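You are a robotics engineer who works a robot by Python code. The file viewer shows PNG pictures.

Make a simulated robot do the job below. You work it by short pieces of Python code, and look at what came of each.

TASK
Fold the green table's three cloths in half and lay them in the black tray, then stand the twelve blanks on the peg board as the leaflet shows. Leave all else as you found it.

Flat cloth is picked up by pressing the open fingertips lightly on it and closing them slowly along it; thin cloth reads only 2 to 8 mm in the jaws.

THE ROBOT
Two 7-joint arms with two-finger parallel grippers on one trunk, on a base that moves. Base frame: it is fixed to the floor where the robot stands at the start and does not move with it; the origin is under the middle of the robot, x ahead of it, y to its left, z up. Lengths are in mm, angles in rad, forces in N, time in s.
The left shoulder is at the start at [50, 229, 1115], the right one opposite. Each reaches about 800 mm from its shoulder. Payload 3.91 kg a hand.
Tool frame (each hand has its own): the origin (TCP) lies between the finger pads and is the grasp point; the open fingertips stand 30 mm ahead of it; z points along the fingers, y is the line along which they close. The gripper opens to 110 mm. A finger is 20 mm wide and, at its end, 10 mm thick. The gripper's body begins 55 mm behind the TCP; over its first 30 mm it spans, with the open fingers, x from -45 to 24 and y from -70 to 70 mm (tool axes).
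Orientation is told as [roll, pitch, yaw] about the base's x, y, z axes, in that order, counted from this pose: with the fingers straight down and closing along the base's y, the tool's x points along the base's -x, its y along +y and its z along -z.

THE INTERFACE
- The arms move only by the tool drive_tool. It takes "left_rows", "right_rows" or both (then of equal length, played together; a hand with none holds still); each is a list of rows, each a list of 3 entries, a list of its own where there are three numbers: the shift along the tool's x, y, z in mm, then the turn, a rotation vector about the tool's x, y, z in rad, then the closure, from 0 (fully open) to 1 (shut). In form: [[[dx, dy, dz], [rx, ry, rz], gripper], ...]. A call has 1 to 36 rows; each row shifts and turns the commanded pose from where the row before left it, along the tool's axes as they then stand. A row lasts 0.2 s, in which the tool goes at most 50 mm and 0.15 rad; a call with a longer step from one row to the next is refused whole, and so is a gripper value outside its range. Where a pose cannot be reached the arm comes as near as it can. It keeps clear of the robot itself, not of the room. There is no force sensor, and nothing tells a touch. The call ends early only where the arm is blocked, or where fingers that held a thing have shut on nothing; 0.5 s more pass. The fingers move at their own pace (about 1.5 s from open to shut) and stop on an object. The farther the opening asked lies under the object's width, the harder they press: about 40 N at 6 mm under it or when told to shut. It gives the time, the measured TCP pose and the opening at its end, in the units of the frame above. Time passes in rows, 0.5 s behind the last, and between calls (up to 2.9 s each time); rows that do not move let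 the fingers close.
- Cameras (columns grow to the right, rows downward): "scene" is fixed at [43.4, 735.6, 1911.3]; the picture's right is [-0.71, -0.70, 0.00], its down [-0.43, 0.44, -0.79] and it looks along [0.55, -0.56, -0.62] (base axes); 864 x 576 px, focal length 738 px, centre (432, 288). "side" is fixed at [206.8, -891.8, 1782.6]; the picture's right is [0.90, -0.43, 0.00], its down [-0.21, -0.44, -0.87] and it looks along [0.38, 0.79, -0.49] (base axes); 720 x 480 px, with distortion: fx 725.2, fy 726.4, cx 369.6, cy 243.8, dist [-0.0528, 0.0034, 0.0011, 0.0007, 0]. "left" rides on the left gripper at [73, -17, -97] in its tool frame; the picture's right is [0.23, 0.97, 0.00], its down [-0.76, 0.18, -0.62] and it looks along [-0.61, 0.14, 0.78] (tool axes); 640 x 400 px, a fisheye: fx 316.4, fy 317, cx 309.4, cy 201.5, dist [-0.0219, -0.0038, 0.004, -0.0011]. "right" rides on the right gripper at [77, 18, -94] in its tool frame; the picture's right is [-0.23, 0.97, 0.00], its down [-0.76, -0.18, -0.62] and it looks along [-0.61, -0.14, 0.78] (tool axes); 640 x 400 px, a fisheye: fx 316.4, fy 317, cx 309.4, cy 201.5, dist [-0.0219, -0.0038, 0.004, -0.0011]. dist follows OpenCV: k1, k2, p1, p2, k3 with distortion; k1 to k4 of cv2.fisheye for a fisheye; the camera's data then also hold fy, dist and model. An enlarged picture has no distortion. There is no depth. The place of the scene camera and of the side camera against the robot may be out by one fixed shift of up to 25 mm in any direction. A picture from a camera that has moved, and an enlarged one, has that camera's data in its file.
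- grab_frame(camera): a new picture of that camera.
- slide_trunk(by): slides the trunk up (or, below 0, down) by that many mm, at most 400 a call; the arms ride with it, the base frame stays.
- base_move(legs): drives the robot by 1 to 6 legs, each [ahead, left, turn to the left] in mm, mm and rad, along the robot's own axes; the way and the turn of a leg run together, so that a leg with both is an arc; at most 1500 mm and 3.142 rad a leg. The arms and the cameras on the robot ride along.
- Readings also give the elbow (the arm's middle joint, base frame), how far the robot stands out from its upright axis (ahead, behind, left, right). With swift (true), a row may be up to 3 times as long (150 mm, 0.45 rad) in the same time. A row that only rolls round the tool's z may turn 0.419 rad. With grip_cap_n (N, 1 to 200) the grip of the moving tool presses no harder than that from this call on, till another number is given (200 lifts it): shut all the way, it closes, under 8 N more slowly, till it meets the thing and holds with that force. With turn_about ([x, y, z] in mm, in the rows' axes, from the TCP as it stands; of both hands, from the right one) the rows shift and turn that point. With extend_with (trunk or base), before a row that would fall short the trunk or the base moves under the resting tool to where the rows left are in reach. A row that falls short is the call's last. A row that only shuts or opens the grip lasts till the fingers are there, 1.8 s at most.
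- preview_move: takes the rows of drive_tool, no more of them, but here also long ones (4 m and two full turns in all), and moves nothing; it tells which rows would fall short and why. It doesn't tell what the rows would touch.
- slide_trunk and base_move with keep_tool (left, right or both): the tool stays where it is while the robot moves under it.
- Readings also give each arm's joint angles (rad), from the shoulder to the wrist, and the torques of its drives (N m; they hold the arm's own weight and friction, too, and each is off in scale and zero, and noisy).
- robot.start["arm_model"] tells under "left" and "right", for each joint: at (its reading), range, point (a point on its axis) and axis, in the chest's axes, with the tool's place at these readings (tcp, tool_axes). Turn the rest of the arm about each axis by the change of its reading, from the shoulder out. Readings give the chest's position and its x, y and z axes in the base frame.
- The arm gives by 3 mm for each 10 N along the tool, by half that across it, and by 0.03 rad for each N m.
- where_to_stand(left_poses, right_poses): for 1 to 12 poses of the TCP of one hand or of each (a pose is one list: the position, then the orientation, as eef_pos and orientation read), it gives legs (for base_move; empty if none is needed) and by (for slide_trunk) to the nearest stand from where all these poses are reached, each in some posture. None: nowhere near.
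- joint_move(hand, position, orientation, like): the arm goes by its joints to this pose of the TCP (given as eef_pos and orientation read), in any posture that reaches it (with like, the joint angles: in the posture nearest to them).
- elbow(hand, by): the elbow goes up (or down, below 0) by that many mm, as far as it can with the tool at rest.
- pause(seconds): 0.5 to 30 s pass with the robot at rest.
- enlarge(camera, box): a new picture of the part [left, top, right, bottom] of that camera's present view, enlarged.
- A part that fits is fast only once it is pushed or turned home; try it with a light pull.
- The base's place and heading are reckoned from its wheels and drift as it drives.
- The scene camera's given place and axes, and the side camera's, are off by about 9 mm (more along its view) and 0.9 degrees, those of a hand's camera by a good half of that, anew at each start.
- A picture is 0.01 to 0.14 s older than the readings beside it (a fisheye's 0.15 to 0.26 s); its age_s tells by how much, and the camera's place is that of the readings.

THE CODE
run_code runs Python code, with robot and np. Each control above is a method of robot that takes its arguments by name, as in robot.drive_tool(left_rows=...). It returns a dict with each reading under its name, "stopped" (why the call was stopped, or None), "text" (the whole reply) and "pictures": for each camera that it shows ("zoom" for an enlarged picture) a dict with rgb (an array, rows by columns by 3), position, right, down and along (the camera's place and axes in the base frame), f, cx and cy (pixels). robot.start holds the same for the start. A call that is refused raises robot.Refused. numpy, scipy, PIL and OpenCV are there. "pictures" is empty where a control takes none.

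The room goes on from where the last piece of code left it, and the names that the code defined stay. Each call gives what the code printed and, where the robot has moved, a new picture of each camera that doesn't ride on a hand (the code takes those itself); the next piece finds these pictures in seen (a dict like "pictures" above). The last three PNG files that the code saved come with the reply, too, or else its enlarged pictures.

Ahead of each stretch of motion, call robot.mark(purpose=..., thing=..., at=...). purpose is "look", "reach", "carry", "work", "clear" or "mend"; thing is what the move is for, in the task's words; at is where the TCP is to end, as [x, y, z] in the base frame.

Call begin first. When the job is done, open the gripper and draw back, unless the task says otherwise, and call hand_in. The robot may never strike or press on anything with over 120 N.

Request:
begin()

```text
The code runs in /workdir/runs/start0.
t: 0.0
left_eef_pos: [372.7, 182.7, 1102.9]
left_orientation: [0.007, 0.0, -0.005]
left_gripper_width: 110.0
left_joint angles: [2.18, 0.829, -1.698, 1.967, -1.068, 1.717, -1.998]
left_joint torques: [9.52, -1.93, 3.77, -3.79, 0.12, -0.14, -0.03]
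left_elbow: [235.2, 444.0, 1241.0]
right_eef_pos: [405.6, -95.9, 1044.3]
right_orientation: [0.004, -0.002, -0.005]
right_gripper_width: 110.0
right_joint angles: [1.855, 0.567, -1.524, 1.857, -1.283, 1.689, -1.824]
right_joint torques: [11.36, -0.16, 4.63, -2.47, 0.05, -0.02, -0.03]
right_elbow: [310.9, -379.1, 1192.0]
trunk travel left (down, up): [-335.0, 168.0]
robot x, y, heading: [1.2, 1.5, 0.003]
stands out: [450.0, 300.0, 510.0, 440.0]
chest position: [-0.3, -0.0, 1114.8]
chest axes: [[1.0, 0.0, 0.0], [0.0, 1.0, 0.0], [0.0, 0.0, 1.0]]
at 0 s; pictures: scene, side
```

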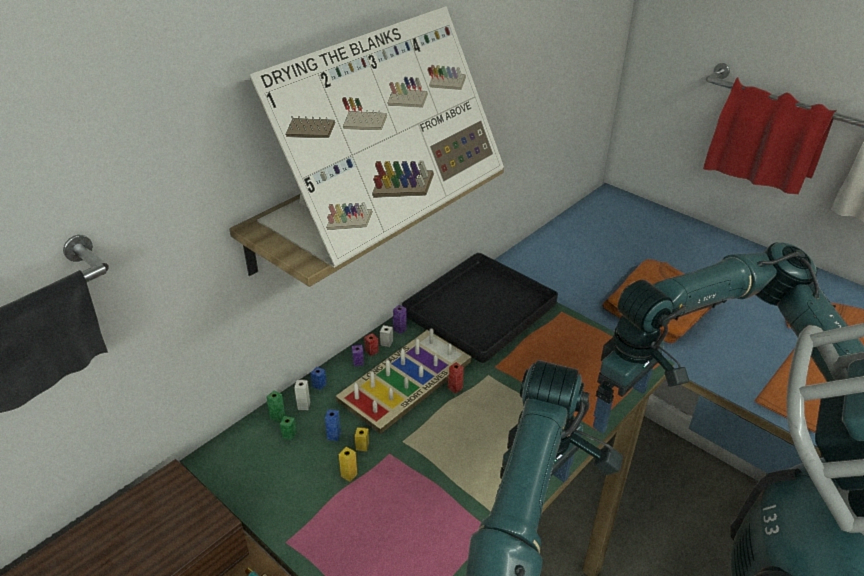

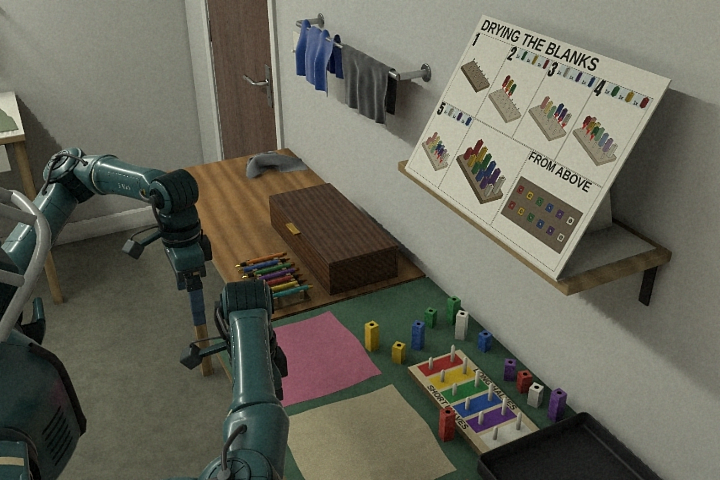

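```python
from PIL import Image
import json
print(robot.start.keys())
print(robot.start['text'])
print(robot.start['arm_model'])
def save(p,name):
    Image.fromarray(p['rgb']).save(name)
r=robot.enlarge(camera='scene',box=[240,0,520,280])
z=r['pictures']['zoom']; print({k:v for k,v in z.items() if k!='rgb'}, z['rgb'].shape)
save(z,'a1.png')
r=robot.enlarge(camera='side',box=[400,10,680,290]); save(r['pictures']['zoom'],'a2.png')
r=robot.enlarge(camera='scene',box=[250,280,510,500]); save(r['pictures']['zoom'],'a3.png')
for c in ['scene','side']:
    print({k:v for k,v in robot.start['pictures'][c].items() if k!='rgb'})
```

```text
dict_keys(['stopped', 'text', 't', 'left_eef_pos', 'left_orientation', 'left_gripper_width', 'left_joint angles', 'left_joint torques', 'left_elbow', 'right_eef_pos', 'right_orientation', 'right_gripper_width', 'right_joint angles', 'right_joint torques', 'right_elbow', 'trunk travel left (down, up)', 'robot x, y, heading', 'stands out', 'chest position', 'chest axes', 'pictures', 'arm_model'])
t: 0.0
left_eef_pos: [372.7, 182.7, 1102.9]
left_orientation: [0.007, 0.0, -0.005]
left_gripper_width: 110.0
left_joint angles: [2.18, 0.829, -1.698, 1.967, -1.068, 1.717, -1.998]
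left_joint torques: [9.52, -1.93, 3.77, -3.79, 0.12, -0.14, -0.03]
left_elbow: [235.2, 444.0, 1241.0]
right_eef_pos: [405.6, -95.9, 1044.3]
right_orientation: [0.004, -0.002, -0.005]
right_gripper_width: 110.0
right_joint angles: [1.855, 0.567, -1.524, 1.857, -1.283, 1.689, -1.824]
right_joint torques: [11.36, -0.16, 4.63, -2.47, 0.05, -0.02, -0.03]
right_elbow: [310.9, -379.1, 1192.0]
trunk travel left (down, up): [-335.0, 168.0]
robot x, y, heading: [1.2, 1.5, 0.003]
stands out: [450.0, 300.0, 510.0, 440.0]
chest position: [-0.3, -0.0, 1114.8]
chest axes: [[1.0, 0.0, 0.0], [0.0, 1.0, 0.0], [0.0, 0.0, 1.0]]
{'left': {'at': [2.18061, 0.82833, -1.69855, 1.96629, -1.06867, 1.71793, -1.99858], 'range': [[-1.15192, 2.96706], [-0.40143, 2.56563], [-2.56563, 2.56563], [0.03491, 2.51327], [-2.86234, 2.86234], [-2.00713, 2.00713], [-3.00197, 3.00197]], 'point': [[50.0, 164.6, 0.0], [50.0, 229.0, 0.0], [101.6, 297.5, 36.0], [235.3, 444.0, 126.3], [289.7, 365.7, 149.4], [372.7, 181.6, 178.1], [372.6, 181.9, 123.1]], 'axis': [[0.0, -1.0, 0.0], [-0.5727, 0.0, 0.8198], [-0.5543, -0.7367, -0.3872], [0.491, 0.0861, -0.8669], [-0.4066, 0.9027, -0.1406], [0.9117, 0.4109, 0.0021], [0.0006, -0.0064, 1.0]], 'slides': [False, False, False, False, False, False, False], 'tcp': [372.5, 182.8, -11.9], 'tool_axes': [[-1.0, 0.0044, 0.0007], [0.0044, 1.0, 0.0064], [-0.0006, 0.0064, -1.0]]}, 'right': {'at': [1.85581, 0.56723, -1.52402, 1.85616, -1.28229, 1.68896, -1.82457], 'range': [[-1.15192, 2.96706], [-0.40143, 2.56563], [-2.56563, 2.56563], [0.03491, 2.51327], [-2.86234, 2.86234], [-2.00713, 2.00713], [-3.00197, 3.00197]], 'point': [[50.0, -164.6, 0.0], [50.0, -229.0, 0.0], [125.3, -279.0, 22.1], [310.9, -378.7, 77.4], [353.7, -292.2, 94.7], [405.4, -96.4, 119.4], [405.5, -96.2, 64.4]], 'axis':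 [[0.0, -1.0, 0.0], [0.2811, 0.0, -0.9597], [0.8094, -0.5373, 0.2371], [-0.3049, -0.0394, 0.9516], [0.2538, 0.9597, 0.1211], [-0.9668, 0.2557, -0.0002], [0.001, 0.0031, -1.0]], 'slides': [False, False, False, False, False, False, False], 'tcp': [405.6, -95.8, -70.6], 'tool_axes': [[-1.0, 0.0048, -0.001], [0.0048, 1.0, 0.0031], [0.001, 0.0031, -1.0]]}}
{'position': array([  43.4,  735.6, 1911.3]), 'right': array([-0.7133, -0.7008,  0.    ]), 'down': array([-0.4324,  0.4401, -0.787 ]), 'along': array([ 0.5516, -0.5614, -0.6169]), 'f': 1517.7, 'cx': 539.0, 'cy': 592.5, 'age_s': 0.062} (576, 864, 3)
{'position': array([  43.4,  735.6, 1911.3]), 'right': array([-0.7133, -0.7008,  0.    ]), 'down': array([-0.4324,  0.4401, -0.787 ]), 'along': array([ 0.5516, -0.5614, -0.6169]), 'f': 737.8, 'cx': 432.0, 'cy': 288.0, 'age_s': 0.062}
{'position': array([ 206.8, -891.8, 1782.6]), 'right': array([ 0.9023, -0.4311,  0.    ]), 'down': array([-0.2117, -0.4431, -0.8711]), 'along': array([ 0.3755,  0.786 , -0.491 ]), 'f': 725.2, 'cx': 369.6, 'cy': 243.8, 'fy': 726.4, 'dist': array([-0.0528,  0.0034,  0.0011,  0.0007,  0.    ]), 'model': 'radial', 'age_s': 0.077}
at 0 s; pictures: a1.png, a2.png, a3.png
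```

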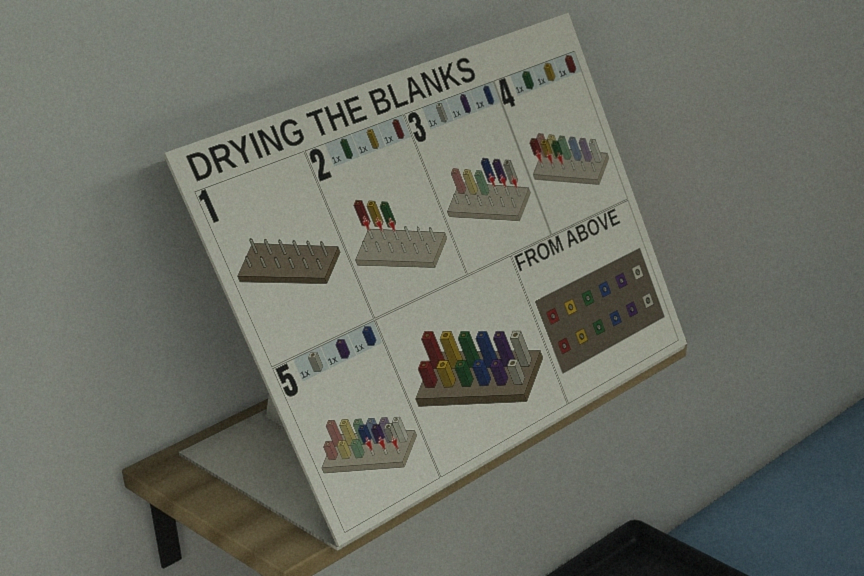

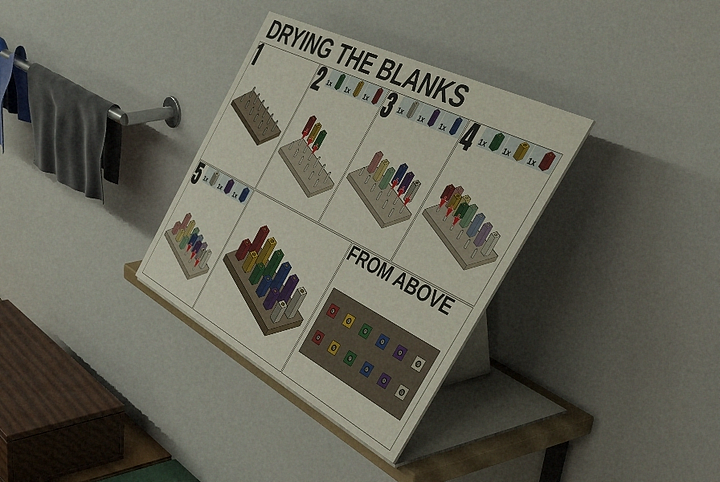

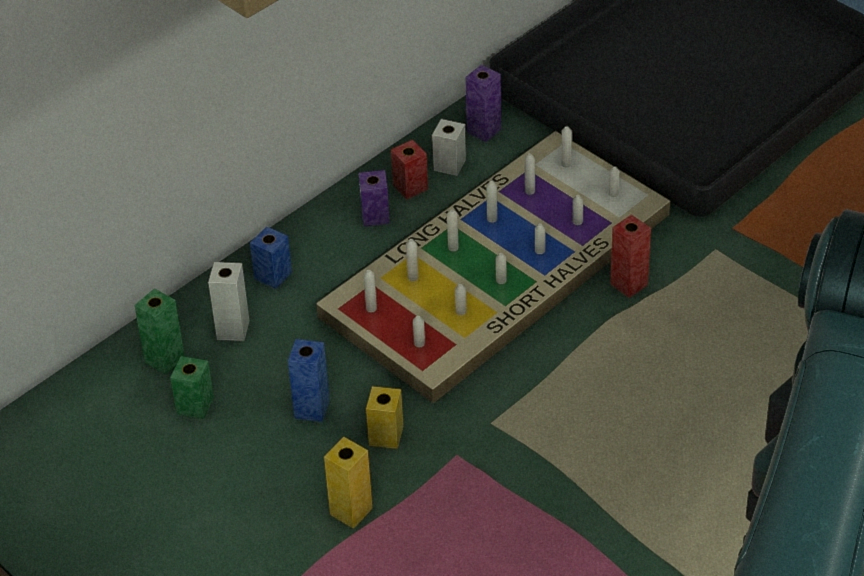

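```python
P0={}
for c in ['left','right']:
    r=robot.grab_frame(camera=c); P0[c]=r['pictures'][c]; save(P0[c],f'{c}.png')
    print({k:v for k,v in P0[c].items() if k!='rgb'})
r=robot.enlarge(camera='side',box=[340,270,620,480]); save(r['pictures']['zoom'],'a2.png')
```

```text
{'position': array([ 300.2,  164.9, 1200. ]), 'right': array([-0.2226,  0.9749,  0.0059]), 'down': array([0.7633, 0.1705, 0.6231]), 'along': array([ 0.6065,  0.1433, -0.782 ]), 'f': 316.4, 'cx': 309.4, 'cy': 201.5, 'fy': 317.0, 'dist': array([-0.0219, -0.0038,  0.004 , -0.0011]), 'model': 'fisheye', 'age_s': 0.246}
{'position': array([ 328.5,  -78.3, 1137.8]), 'right': array([0.2324, 0.9726, 0.0024]), 'down': array([ 0.7605, -0.1832,  0.623 ]), 'along': array([ 0.6063, -0.143 , -0.7823]), 'f': 316.4, 'cx': 309.4, 'cy': 201.5, 'fy': 317.0, 'dist': array([-0.0219, -0.0038,  0.004 , -0.0011]), 'model': 'fisheye', 'age_s': 0.187}
at 0 s; pictures: left.png, right.png, a2.png
```

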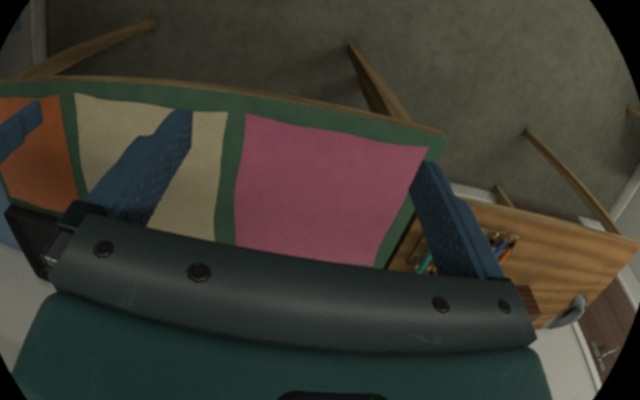

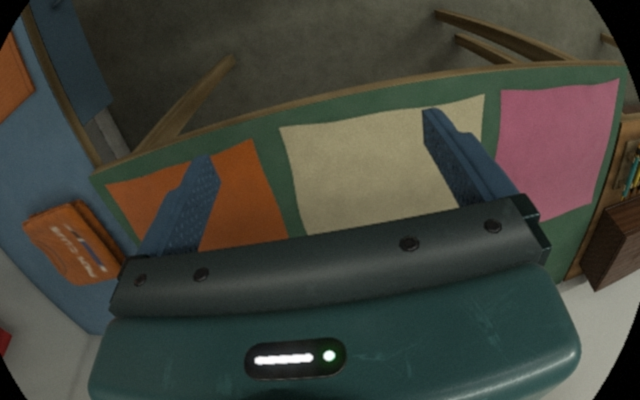

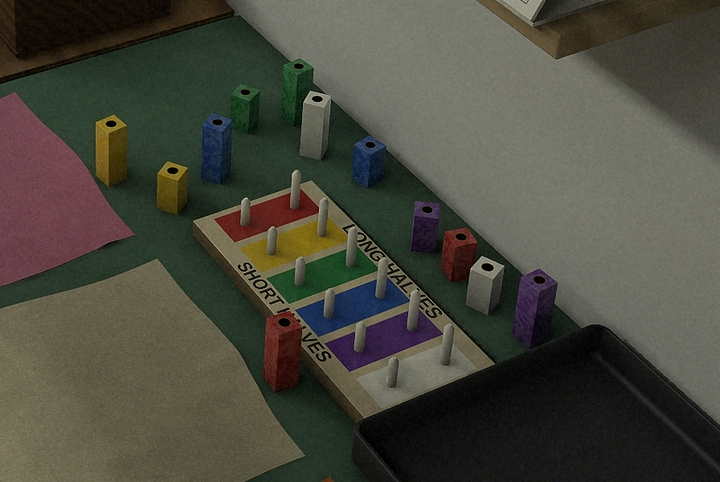

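```python
r=robot.enlarge(camera='scene',box=[315,20,480,135]); save(r['pictures']['zoom'],'a1.png')
r=robot.enlarge(camera='scene',box=[300,120,450,235]); save(r['pictures']['zoom'],'a2.png')
r=robot.enlarge(camera='side',box=[450,130,600,260]); save(r['pictures']['zoom'],'a3.png')
```

```text
at 0 s; pictures: a1.png, a2.png, a3.png
```

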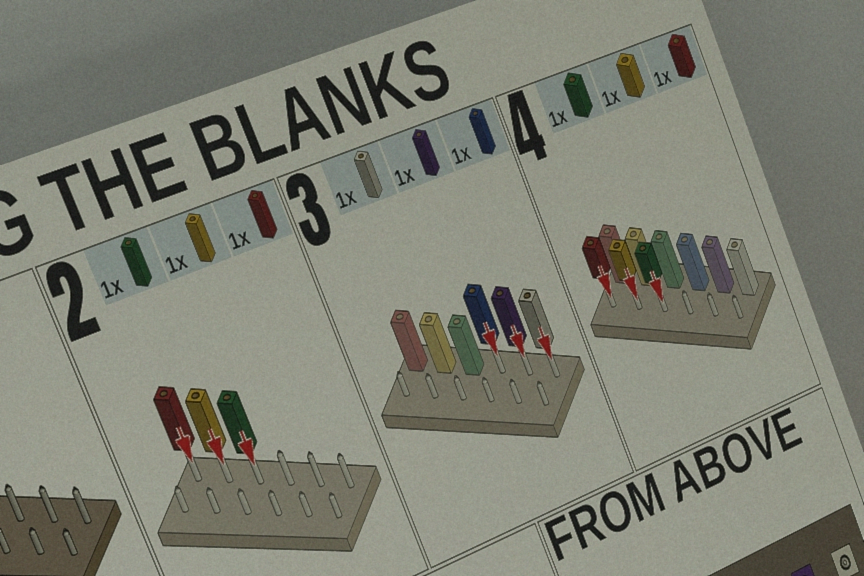

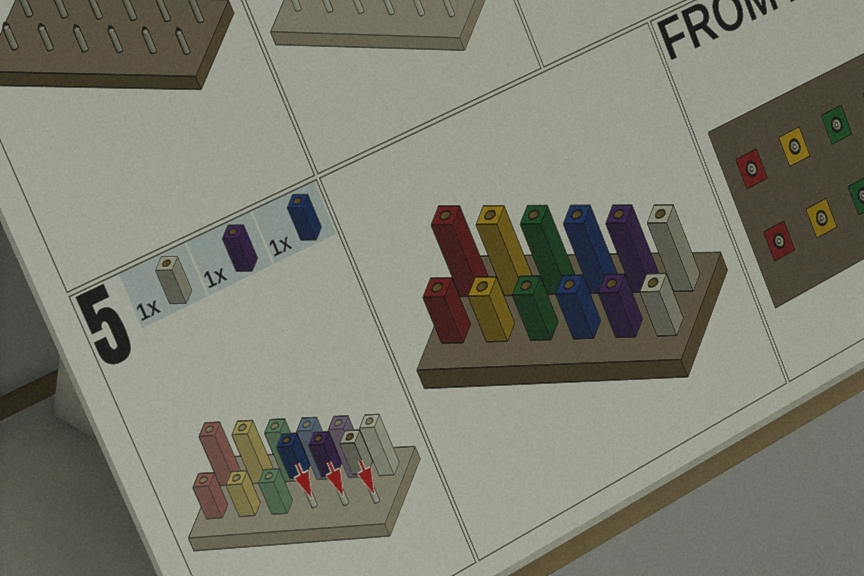

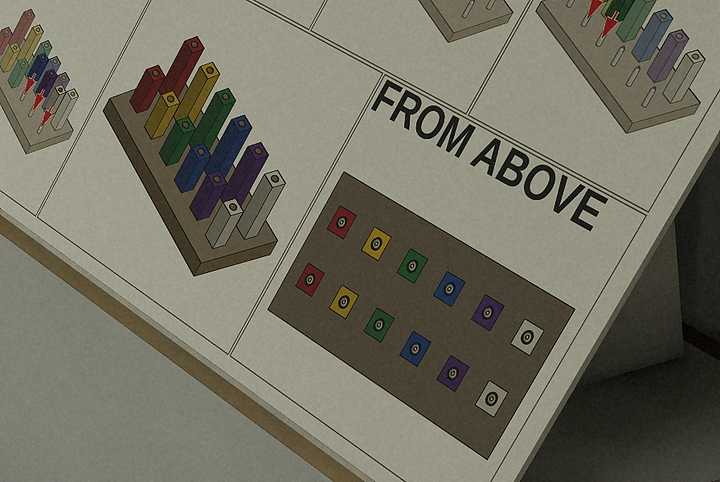

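```python
import cv2, pickle
from scipy.spatial.transform import Rotation as Rot
from scipy.optimize import least_squares
np.set_printoptions(precision=2,suppress=True,linewidth=160)
def Rcam(p):
    R=np.array([p['right'],p['down'],p['along']],float)
    U,S,Vt=np.linalg.svd(R); return U@Vt
def KD(p):
    K=np.array([[p['f'],0,p['cx']],[0,p.get('fy',p['f']),p['cy']],[0,0,1.]])
    return K,p.get('dist',None),p.get('model',None)
def undist(p,uv):
    uv=np.atleast_2d(np.array(uv,float)); K,D,m=KD(p)
    if m=='fisheye':
        xd=(uv[:,0]-K[0,2])/K[0,0]; yd=(uv[:,1]-K[1,2])/K[1,1]; td=np.hypot(xd,yd); t=td.copy()
        for _ in range(20):
            t=td/(1+D[0]*t**2+D[1]*t**4+D[2]*t**6+D[3]*t**8)
        s=np.sin(t)/np.maximum(td,1e-9)
        return np.stack([xd*s,yd*s,np.cos(t)],1)
    if m is not None:
        n=cv2.undistortPoints(uv[:,None,:],K,np.array(D,float))[:,0]
    else:
        n=np.stack([(uv[:,0]-K[0,2])/K[0,0],(uv[:,1]-K[1,2])/K[1,1]],1)
    d=np.c_[n,np.ones(len(n))]; return d/np.linalg.norm(d,axis=1)[:,None]
def ray(p,uv):
    d=undist(p,uv)@Rcam(p)
    return np.array(p['position'],float), d
def onz(p,uv,z):
    o,d=ray(p,uv); X=o+d*((z-o[2])/d[:,2])[:,None]
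    return X[0] if np.ndim(uv)==1 else X
def proj(p,X):
    one=np.ndim(X)==1
    X=np.atleast_2d(np.array(X,float)); c=(X-p['position'])@Rcam(p).T; K,D,m=KD(p)
    if m=='fisheye':
        r=np.hypot(c[:,0],c[:,1]); t=np.arctan2(r,c[:,2]); td=t*(1+D[0]*t**2+D[1]*t**4+D[2]*t**6+D[3]*t**8)
        x=c[:,0]/np.maximum(r,1e-9)*td; y=c[:,1]/np.maximum(r,1e-9)*td
    else:
        x=c[:,0]/c[:,2]; y=c[:,1]/c[:,2]
        if m is not None:
            r2=x*x+y*y; k=1+D[0]*r2+D[1]*r2**2+D[4]*r2**3
            x,y=x*k+2*D[2]*x*y+D[3]*(r2+2*x*x), y*k+D[2]*(r2+2*y*y)+2*D[3]*x*y
    uv=np.stack([K[0,0]*x+K[0,2],K[1,1]*y+K[1,2]],1)
    return uv[0] if one else uv
def tri(obs):
    A=np.zeros((3,3));b=np.zeros(3);L=[]
    for p,uv in obs:
        o,d=ray(p,uv); d=d[0]; M=np.eye(3)-np.outer(d,d); A+=M;b+=M@o;L.append((o,M))
    X=np.linalg.solve(A,b)
    return X,np.array([np.linalg.norm(M@(X-o)) for o,M in L])
def zoom(cam,box,name=None):
    z=robot.enlarge(camera=cam,box=list(map(int,box)))['pictures']['zoom']
    if name: save(z,name)
    return z
def bright(p,name,g=1.0,s=1):
    a=p['rgb'].astype(float)/255; a=(np.clip(a**g,0,1)*255).astype(np.uint8)
    im=Image.fromarray(a)
    if s!=1: im=im.resize((int(im.width*s),int(im.height*s)),Image.LANCZOS)
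    im.save(name)
S0=robot.start['pictures']['scene']; D0=robot.start['pictures']['side']
Z={}
Z['sc_board']=zoom('scene',[325,300,505,440]); bright(Z['sc_board'],'a1.png',0.7)
Z['sd_board']=zoom('side',[400,335,580,465]); bright(Z['sd_board'],'a2.png',0.7)
Z['sc_tray']=zoom('scene',[390,240,660,440]); bright(Z['sc_tray'],'a3.png',0.6)
```

```text
at 0 s; pictures: a1.png, a2.png, a3.png
```

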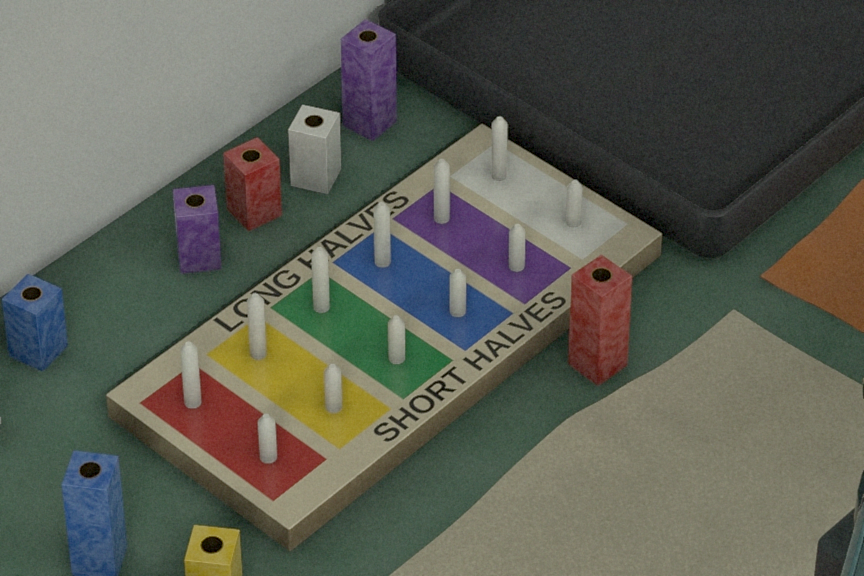

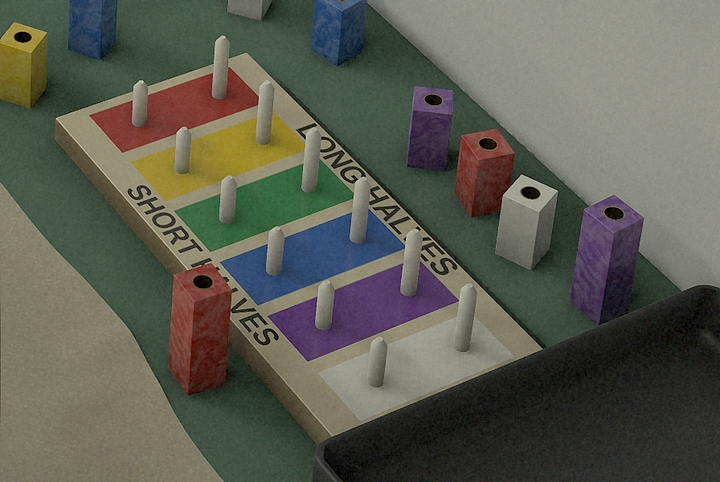

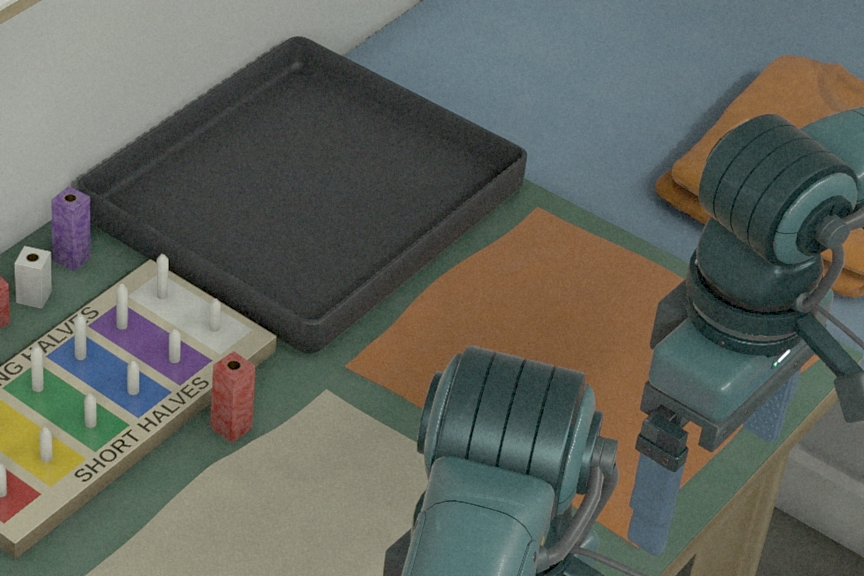

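```python
Z['sc_left']=zoom('scene',[250,355,430,495]); bright(Z['sc_left'],'a1.png',0.7)
Z['sd_left']=zoom('side',[340,280,520,400]); bright(Z['sd_left'],'a2.png',0.7)
Z['sd_cl']=zoom('side',[200,280,500,480]); bright(Z['sd_cl'],'a3.png',0.7)
```

```text
at 0 s; pictures: a1.png, a2.png, a3.png
```

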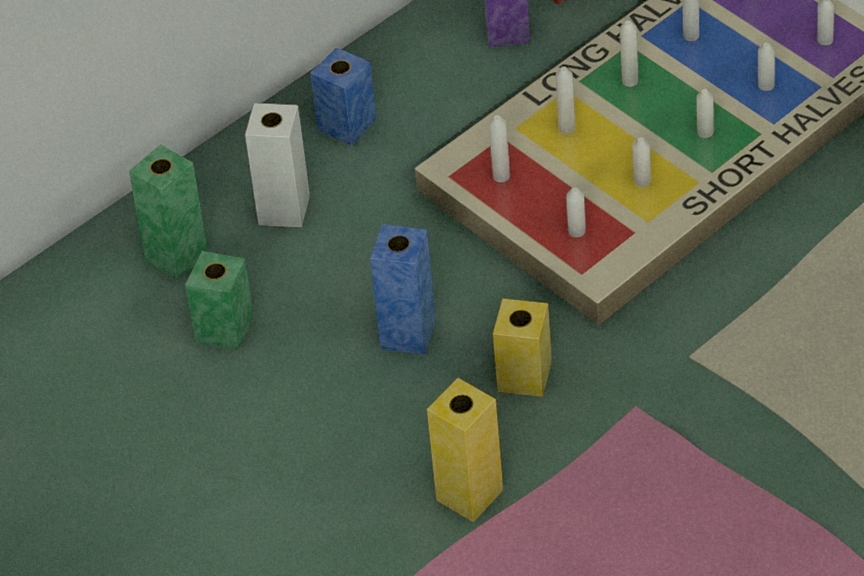

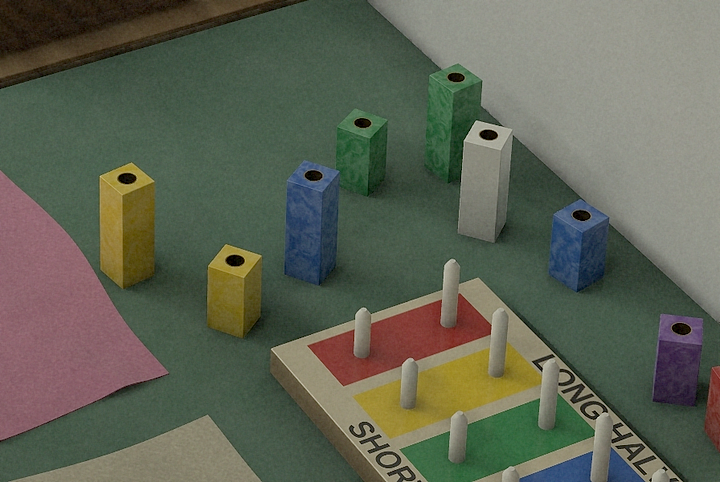

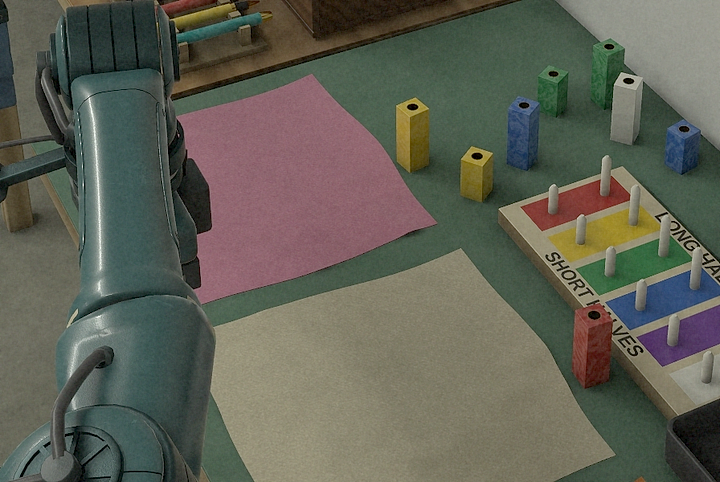

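```python
Z['sc_cl']=zoom('scene',[270,360,600,576]); bright(Z['sc_cl'],'a1.png',0.7)
bright(P0['left'],'a2.png',0.7,2); bright(P0['right'],'a3.png',0.7,2)
```

```text
at 0 s; pictures: a1.png, a2.png, a3.png
```

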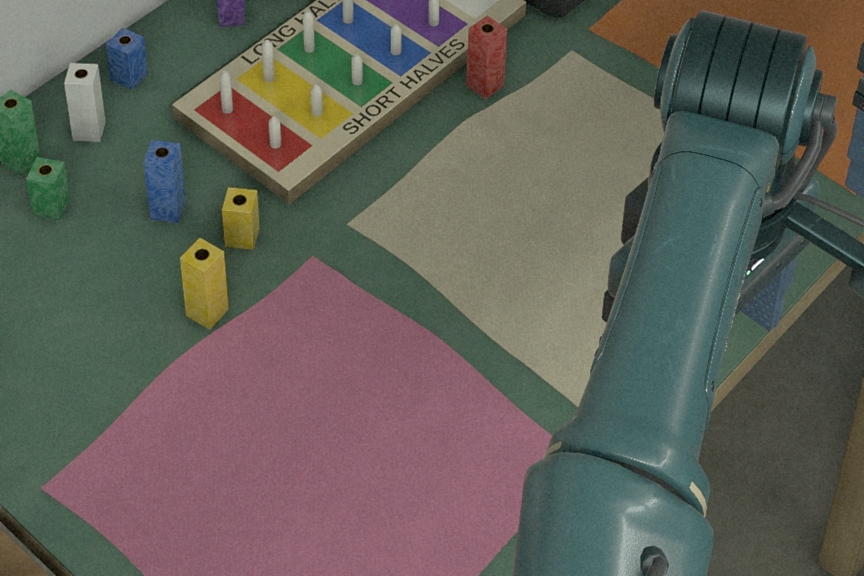

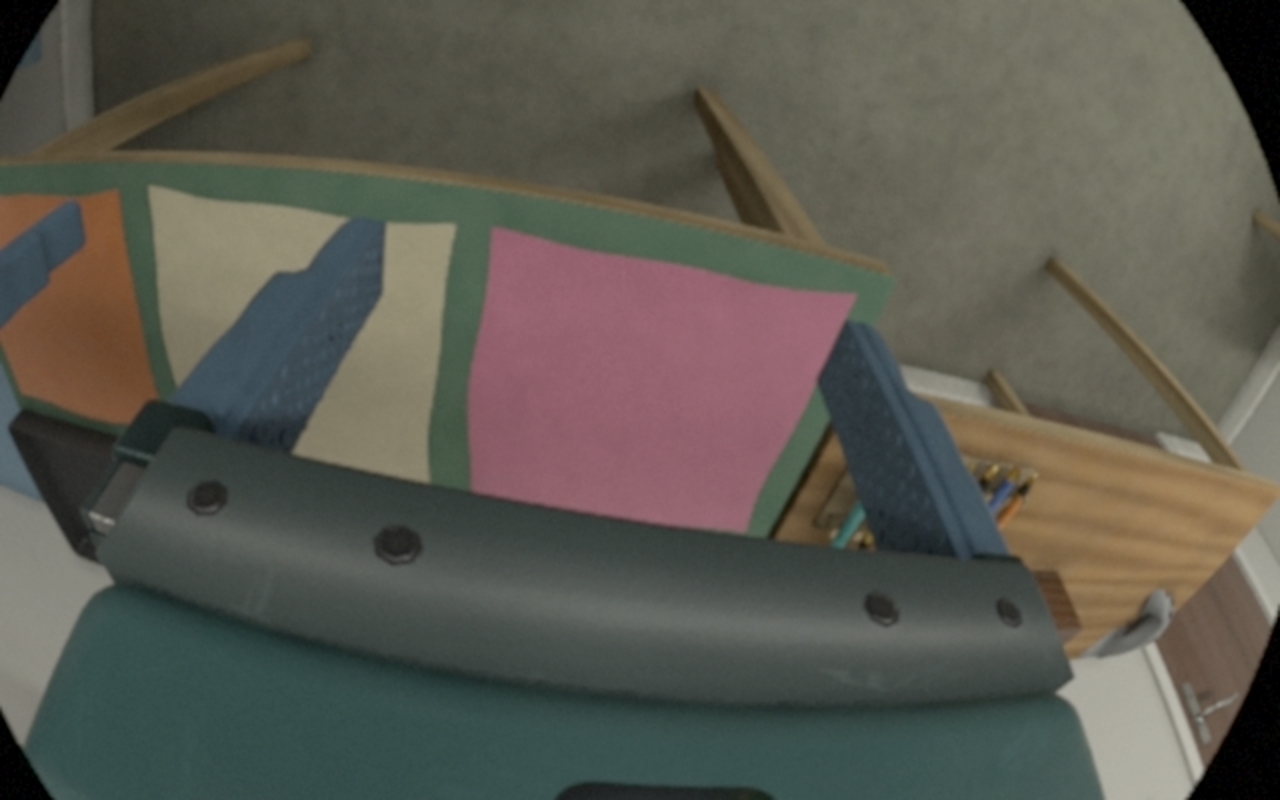

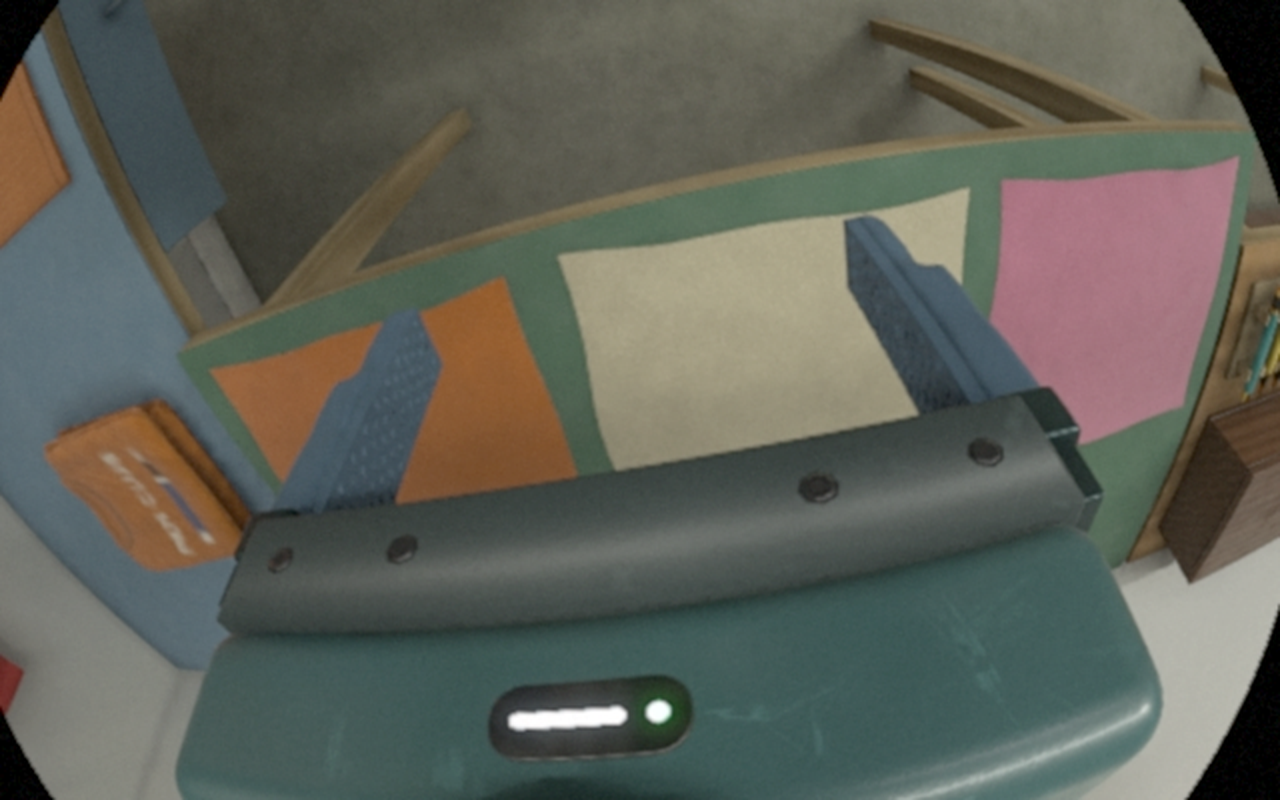

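```python
Z['L0']=P0['left']; Z['R0']=P0['right']
h=lambda u,v:((u+.5)/2-.5,(v+.5)/2-.5)
OB={
'gL':[('sc_left',(161,166)),('sd_left',(456,77))],
'wL':[('sc_left',(271,120)),('sd_left',(488,134))],
'bS':[('sc_left',(340,67)),('sd_left',(581,215))],
'gS':[('sc_left',(215,271)),('sd_left',(362,123))],
'bL':[('sc_left',(398,243)),('sd_left',(313,175))],
'yS':[('sc_left',(520,318)),('sd_left',(234,260))],
'yL':[('sc_left',(461,404)),('sd_left',(127,178))],
'pS':[('sc_board',(195,201)),('sd_board',(433,100))],
'rS':[('sc_board',(251,156)),('sd_board',(487,144))],
'wS':[('sc_board',(313,121)),('sd_board',(531,192))],
'pL':[('sc_board',(368,36)),('sd_board',(613,213))],
'rL':[('sc_board',(601,275)),('sd_board',(202,282))],
'pink_FR':[('sc_cl',(314,256)),('sd_cl',(437,225))],
'pink_FL':[('sc_cl',(42,488)),('sd_cl',(312,73)),('R0',h(1185,405))],
'beige_FL':[('sc_cl',(347,224)),('sd_cl',(461,249))],
'beige_FR':[('sc_cl',(573,51)),('sd_cl',(615,455))],
'pink_NR':[('L0',h(492,227)),('R0',h(1002,181))],
'pink_NL':[('L0',h(856,294)),('R0',h(1239,157))],
'beige_NL':[('L0',h(456,224)),('R0',h(969,188))],
'beige_NR':[('L0',h(149,185)),('R0',h(558,255))],
'or_NL':[('L0',h(119,190)),('R0',h(504,278))],
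'or_FL':[('sc_tray',(346,367)),('sd_cl',(640,477))],
'or_FR':[('sc_tray',(538,208)),('L0',h(22,396))],
'board_NL':[('sc_board',(288,530)),('sd_board',(56,119))],
'board_FL':[('sc_board',(107,397)),('sd_board',(247,54))],
}
a=[(190,342),(256,293),(319,247),(381,202),(442,159),(499,117)]; b=[(222,36),(267,82),(313,128),(361,178),(413,229),(468,284)]
c=[(266,414),(333,363),(396,315),(458,268),(517,223),(575,180)]; d=[(140,81),(183,127),(229,176),(276,227),(325,281),(379,338)]
for i,k in enumerate('rygbpw'):
    OB['peg_'+k+'L']=[('sc_board',a[i]),('sd_board',b[i])]
    OB['peg_'+k+'S']=[('sc_board',c[i]),('sd_board',d[i])]
for k,o in OB.items():
    X,e=tri([(Z[n],uv) for n,uv in o]); print(k,X,e)
```

```text
gL [955.25 243.58 878.1 ] [4.52 4.52]
wL [942.53 189.14 877.71] [4.28 4.28]
bS [966.49 130.96 854.95] [3.87 3.87]
gS [902.57 255.04 855.83] [4.25 4.25]
bL [838.54 196.89 878.04] [3.96 3.96]
yS [780.78 175.64 855.75] [3.64 3.64]
yL [747.73 236.9  878.23] [4.19 4.19]
pS [960.03  29.67 853.74] [3.49 3.49]
rS [965.04 -13.41 853.5 ] [3.16 3.16]
wS [962.72 -55.09 853.14] [3.24 3.24]
pL [ 972.85 -105.87  875.18] [2.91 2.91]
rL [758.73 -59.19 875.41] [2.47 2.47]
pink_FR [730.85 151.27 815.03] [3.13 3.13]
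pink_FL [719.19 400.81 812.15] [ 2.85 10.2   8.03]
beige_FL [735.26 114.39 814.98] [3.13 3.13]
beige_FR [ 734.77 -136.18  813.06] [2.34 2.34]
pink_NR [468.02 121.14 819.6 ] [2.11 2.11]
pink_NL [463.77 384.6  806.26] [2.36 2.36]
beige_NL [470.06  97.08 819.87] [1.98 1.98]
beige_NR [ 459.73 -141.7   835.97] [1.24 1.24]
or_NL [ 464.54 -173.43  837.53] [1.1 1.1]
or_FL [ 739.93 -162.56  814.19] [1.98 1.98]
or_FR [ 728.66 -405.24  829.49] [14.15 14.15]
board_NL [779.88 131.11 829.46] [3.45 3.45]
board_FL [906.81 135.23 828.9 ] [4.23 4.23]
peg_rL [871.32 108.6  872.27] [3.77 3.77]
peg_rS [819.07 107.35 859.93] [3.21 3.21]
peg_yL [873.38  64.1  871.54] [3.16 3.16]
peg_yS [820.42  62.82 860.15] [3. 3.]
peg_gL [875.06  20.66 871.33] [2.91 2.91]
peg_gS [822.59  18.69 859.26] [2.81 2.81]
peg_bL [876.41 -23.49 870.88] [2.34 2.34]
peg_bS [823.96 -25.6  859.17] [2.5 2.5]
peg_pL [877.87 -67.83 870.79] [2.59 2.59]
peg_pS [825.48 -69.55 858.68] [2. 2.]
peg_wL [ 880.18 -112.03  869.92] [2.26 2.26]
peg_wS [ 827.48 -114.16  857.82] [2.15 2.15]
at 0 s; pictures: none, as the robot has not moved
```

```python
def RT(ori):  # tool axes in base frame (columns)
    return Rot.from_euler('xyz',ori).as_matrix()@np.diag([-1.,1,-1])
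def ORI(R):
    return Rot.from_matrix(R@np.diag([-1.,1,-1])).as_euler('xyz')
print(RT(robot.start['left_orientation']).T)
from PIL import ImageDraw
def draw(p,pts,name,g=0.7,s=1,lines=(),r=3):
    a=p['rgb'].astype(float)/255; im=Image.fromarray((np.clip(a**g,0,1)*255).astype(np.uint8))
    if s!=1: im=im.resize((int(im.width*s),int(im.height*s)),Image.LANCZOS)
    d=ImageDraw.Draw(im)
    for X in pts:
        u,v=(proj(p,X)+.5)*s-.5; d.line([u-r,v,u+r,v],fill=(255,0,0)); d.line([u,v-r,u,v+r],fill=(255,0,0))
    for L in lines:
        L=np.array(L,float); Q=np.concatenate([np.linspace(L[i],L[i+1],8) for i in range(len(L)-1)])
        uv=(proj(p,Q)+.5)*s-.5; d.line([tuple(x) for x in uv],fill=(255,255,0))
    im.save(name)
def tipboxes(st,hand):
    R=RT(st[hand+'_orientation']); t=np.array(st[hand+'_eef_pos']); w=st[hand+'_gripper_width']/2
    return [[t+R@np.array([x,s*y,30]) for x,y in [(-10,w),(10,w),(10,w+10),(-10,w+10),(-10,w)]] for s in(-1,1)]
st=robot.start
Z['sc_fR']=zoom('scene',[570,340,714,436+10]); draw(Z['sc_fR'],[],'a1.png',lines=tipboxes(st,'right')+tipboxes(st,'left'))
Z['sd_fL']=zoom('side',[140,240,284,340]); draw(Z['sd_fL'],[],'a2.png',lines=tipboxes(st,'right')+tipboxes(st,'left'))
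draw(P0['right'],[],'a3.png',s=2,lines=tipboxes(st,'right')+tipboxes(st,'left'))
```

```text
[[-1.    0.    0.  ]
 [ 0.    1.    0.01]
 [ 0.    0.01 -1.  ]]
at 0 s; pictures: a1.png, a2.png, a3.png
```

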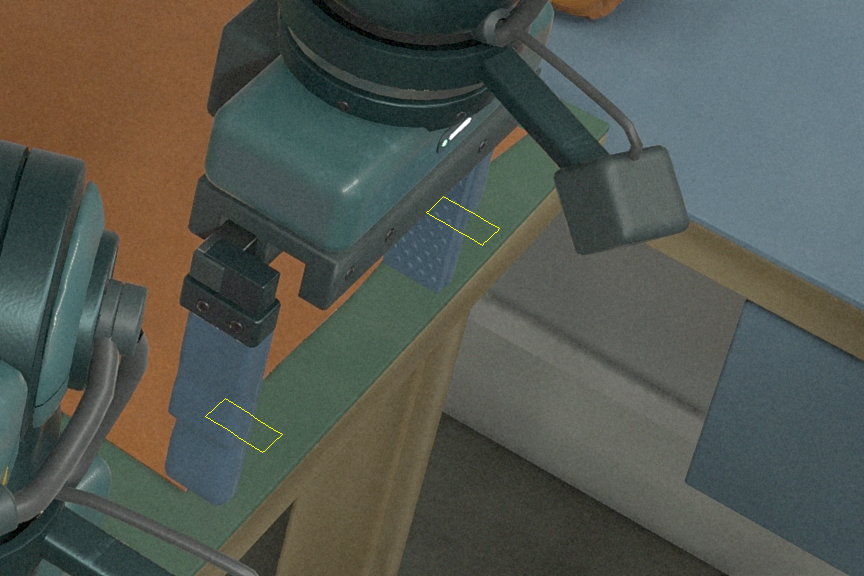

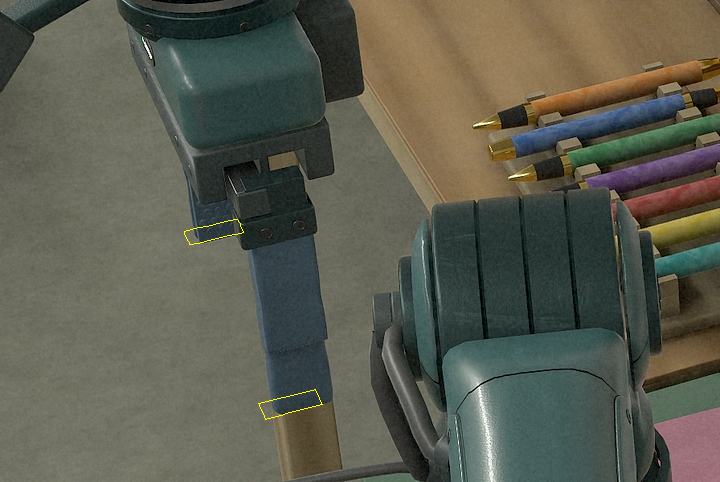

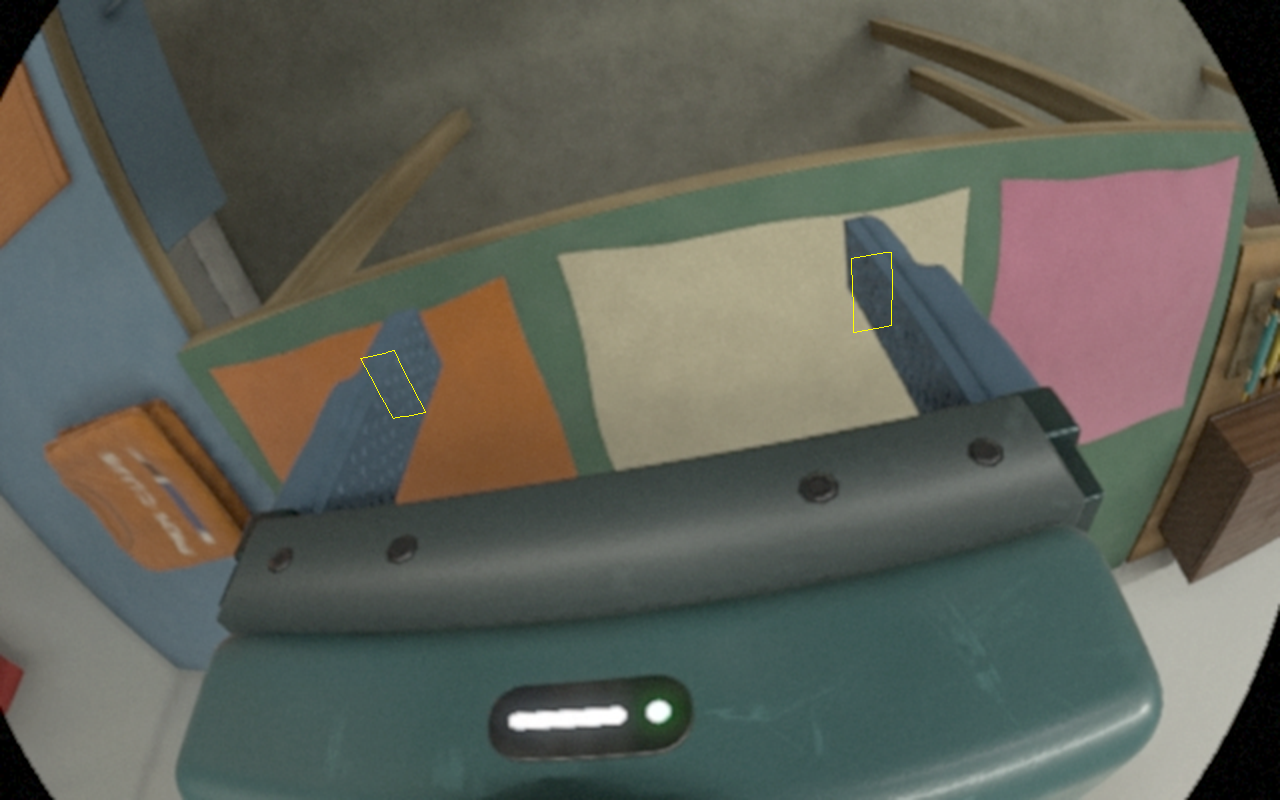

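```python
Z['sc_body']=zoom('scene',[560,280,864,576]); bright(Z['sc_body'],'a1.png',0.55)
Z['sd_body']=zoom('side',[0,150,300,480]); bright(Z['sd_body'],'a2.png',0.55)
Z['sd_tray']=zoom('side',[460,220,720,480]); bright(Z['sd_tray'],'a3.png',0.55)
# shelf
for n,o in {'shelf_NL':[(S0,(309,283)),(D0,(398,163))],'shelf_NR':[(S0,(504,167)),(D0,(566,282))],'leaf_TL':[(S0,(250,74)),(D0,(479,14))],'leaf_TR':[(S0,(447,7)),(D0,(672,78))],'leaf_BL':[(S0,(334,266)),(D0,(406,171))],'leaf_BR':[(S0,(503,168)),(D0,(556,279))]}.items():
    print(n,*tri(o))
for n,uv in {'tray_FL':(72,182),'tray_FR':(298,35),'tray_NR':(528,150),'tray_NL':(312,327)}.items():
    print(n,onz(Z['sc_tray'],uv,843),onz(Z['sc_tray'],uv,835))
print('bottom NL',onz(Z['sc_tray'],(312,353),813))
print(onz(S0,[(180,460),(606,183),(260,402),(667,368)],813))
```

```text
shelf_NL [ 800.34  235.93 1234.06] [7.56 7.56]
shelf_NR [ 816.92 -241.34 1236.94] [6.16 6.16]
leaf_TL [ 936.88  195.83 1509.15] [4.54 4.54]
leaf_TR [ 957.63 -230.35 1505.42] [6.71 6.71]
leaf_BL [ 794.77  188.86 1240.28] [4.02 4.02]
leaf_BR [ 809.22 -230.55 1239.85] [4. 4.]
tray_FL [1011.23 -145.    843.  ] [1018.48 -151.59  835.  ]
tray_FR [1017.45 -421.66  843.  ] [1024.75 -430.32  835.  ]
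tray_NR [ 777.67 -431.8   843.  ] [ 783.17 -440.55  835.  ]
tray_NL [ 764.35 -152.55  843.  ] [ 769.75 -159.2   835.  ]
bottom NL [ 766.01 -156.38  813.  ]
[[ 996.26  434.51  813.  ]
 [1011.08 -981.25  813.  ]
 [1011.61  244.83  813.  ]
 [ 477.37 -416.86  813.  ]]
at 0 s; pictures: a1.png, a2.png, a3.png
```

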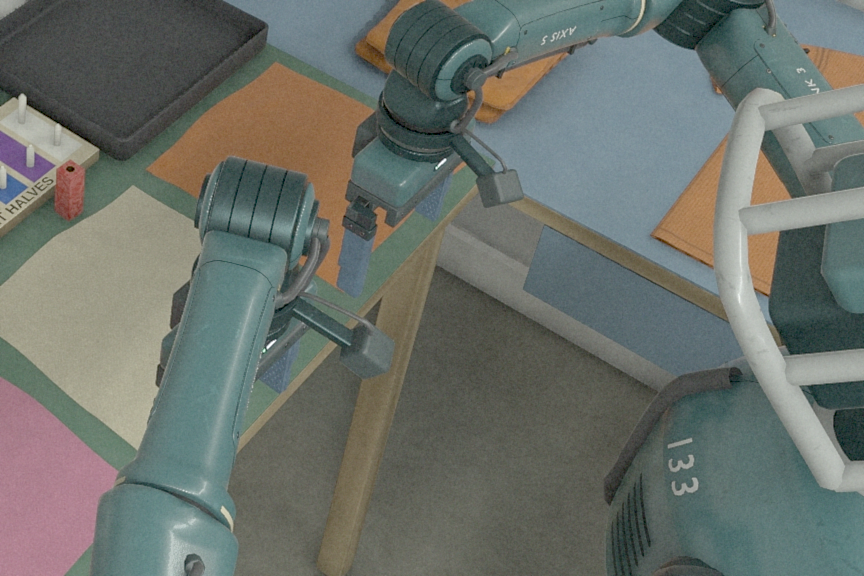

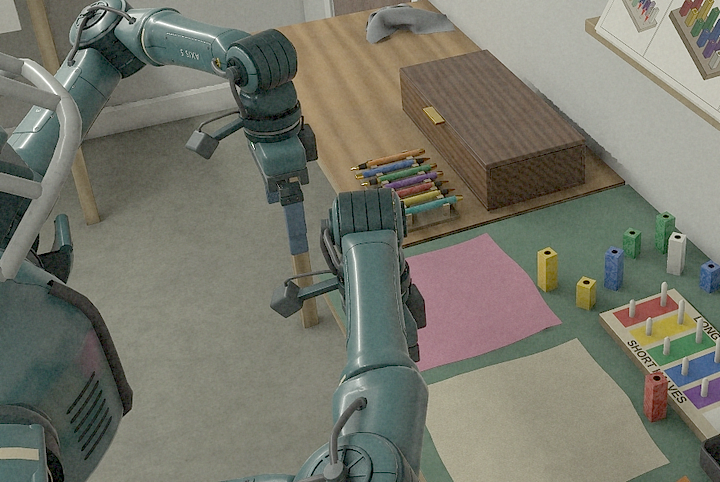

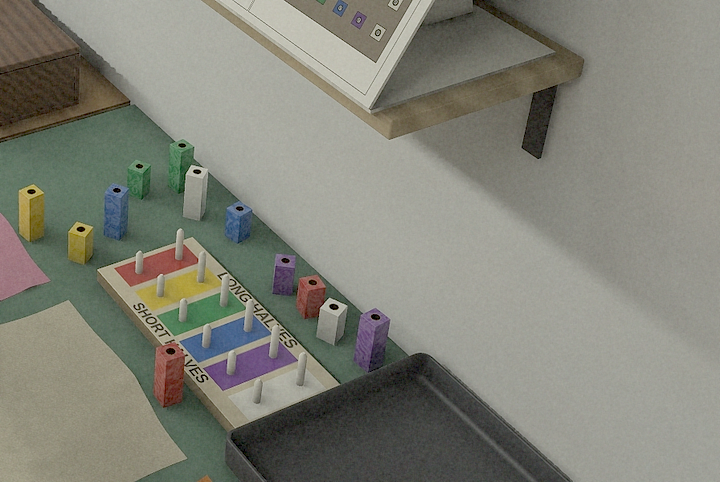

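```python
print('leg foot NR',onz(Z['sc_body'],(335,572),0), onz(P0['right'],h(462,115),0), onz(P0['left'],h(305,45),0))
print('leg foot NL',onz(P0['right'],h(872,28),0), onz(P0['left'],h(700,92),0))
print('table corners',onz(P0['left'],h(893,277),813),onz(P0['right'],h(180,353),813))
def wts(l=None,r=None):
    kw={}
    if l: kw['left_poses']=l
    if r: kw['right_poses']=r
    try:
        q=robot.where_to_stand(**kw); return q['text']
    except Exception as e: return str(e)
for x in [700,800,870,930,970]:
    print(x,wts(r=[[x,-100,860,0,0,0]]))
print(wts(l=[[830,-185,850,0,0,-1.57],[950,-185,850,0,0,-1.57]],r=[[830,-395,850,0,0,1.57],[950,-395,850,0,0,1.57]]))
print(wts(l=[[600,380,843,0,0,-1.57]],r=[[600,160,843,0,0,1.57]]))
```

```text
leg foot NR [ 518.55 -390.01    0.  ] [ 492.98 -408.68    0.  ] [ 493.61 -413.18    0.  ]
leg foot NL [479.89 354.85   0.  ] [473.17 366.5    0.  ]
table corners [442.18 404.22 813.  ] [ 457.31 -443.67  813.  ]
700 legs: [[225.0, 0.0, 0.0]]
by: 0.0
800 legs: [[300.0, 0.0, 0.0]]
by: 0.0
870 legs: [[225.0, 75.0, 0.0], [0.0, 0.0, 0.524]]
by: 0.0
930 legs: [[225.0, 0.0, 0.0], [0.0, 0.0, 1.047]]
by: 0.0
970 legs: [[225.0, 0.0, 0.0], [0.0, 0.0, 1.047]]
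by: 0.0
legs: None
by: None
legs: [[150.0, 150.0, 0.0]]
by: 0.0
at 0 s; pictures: scene, side
```

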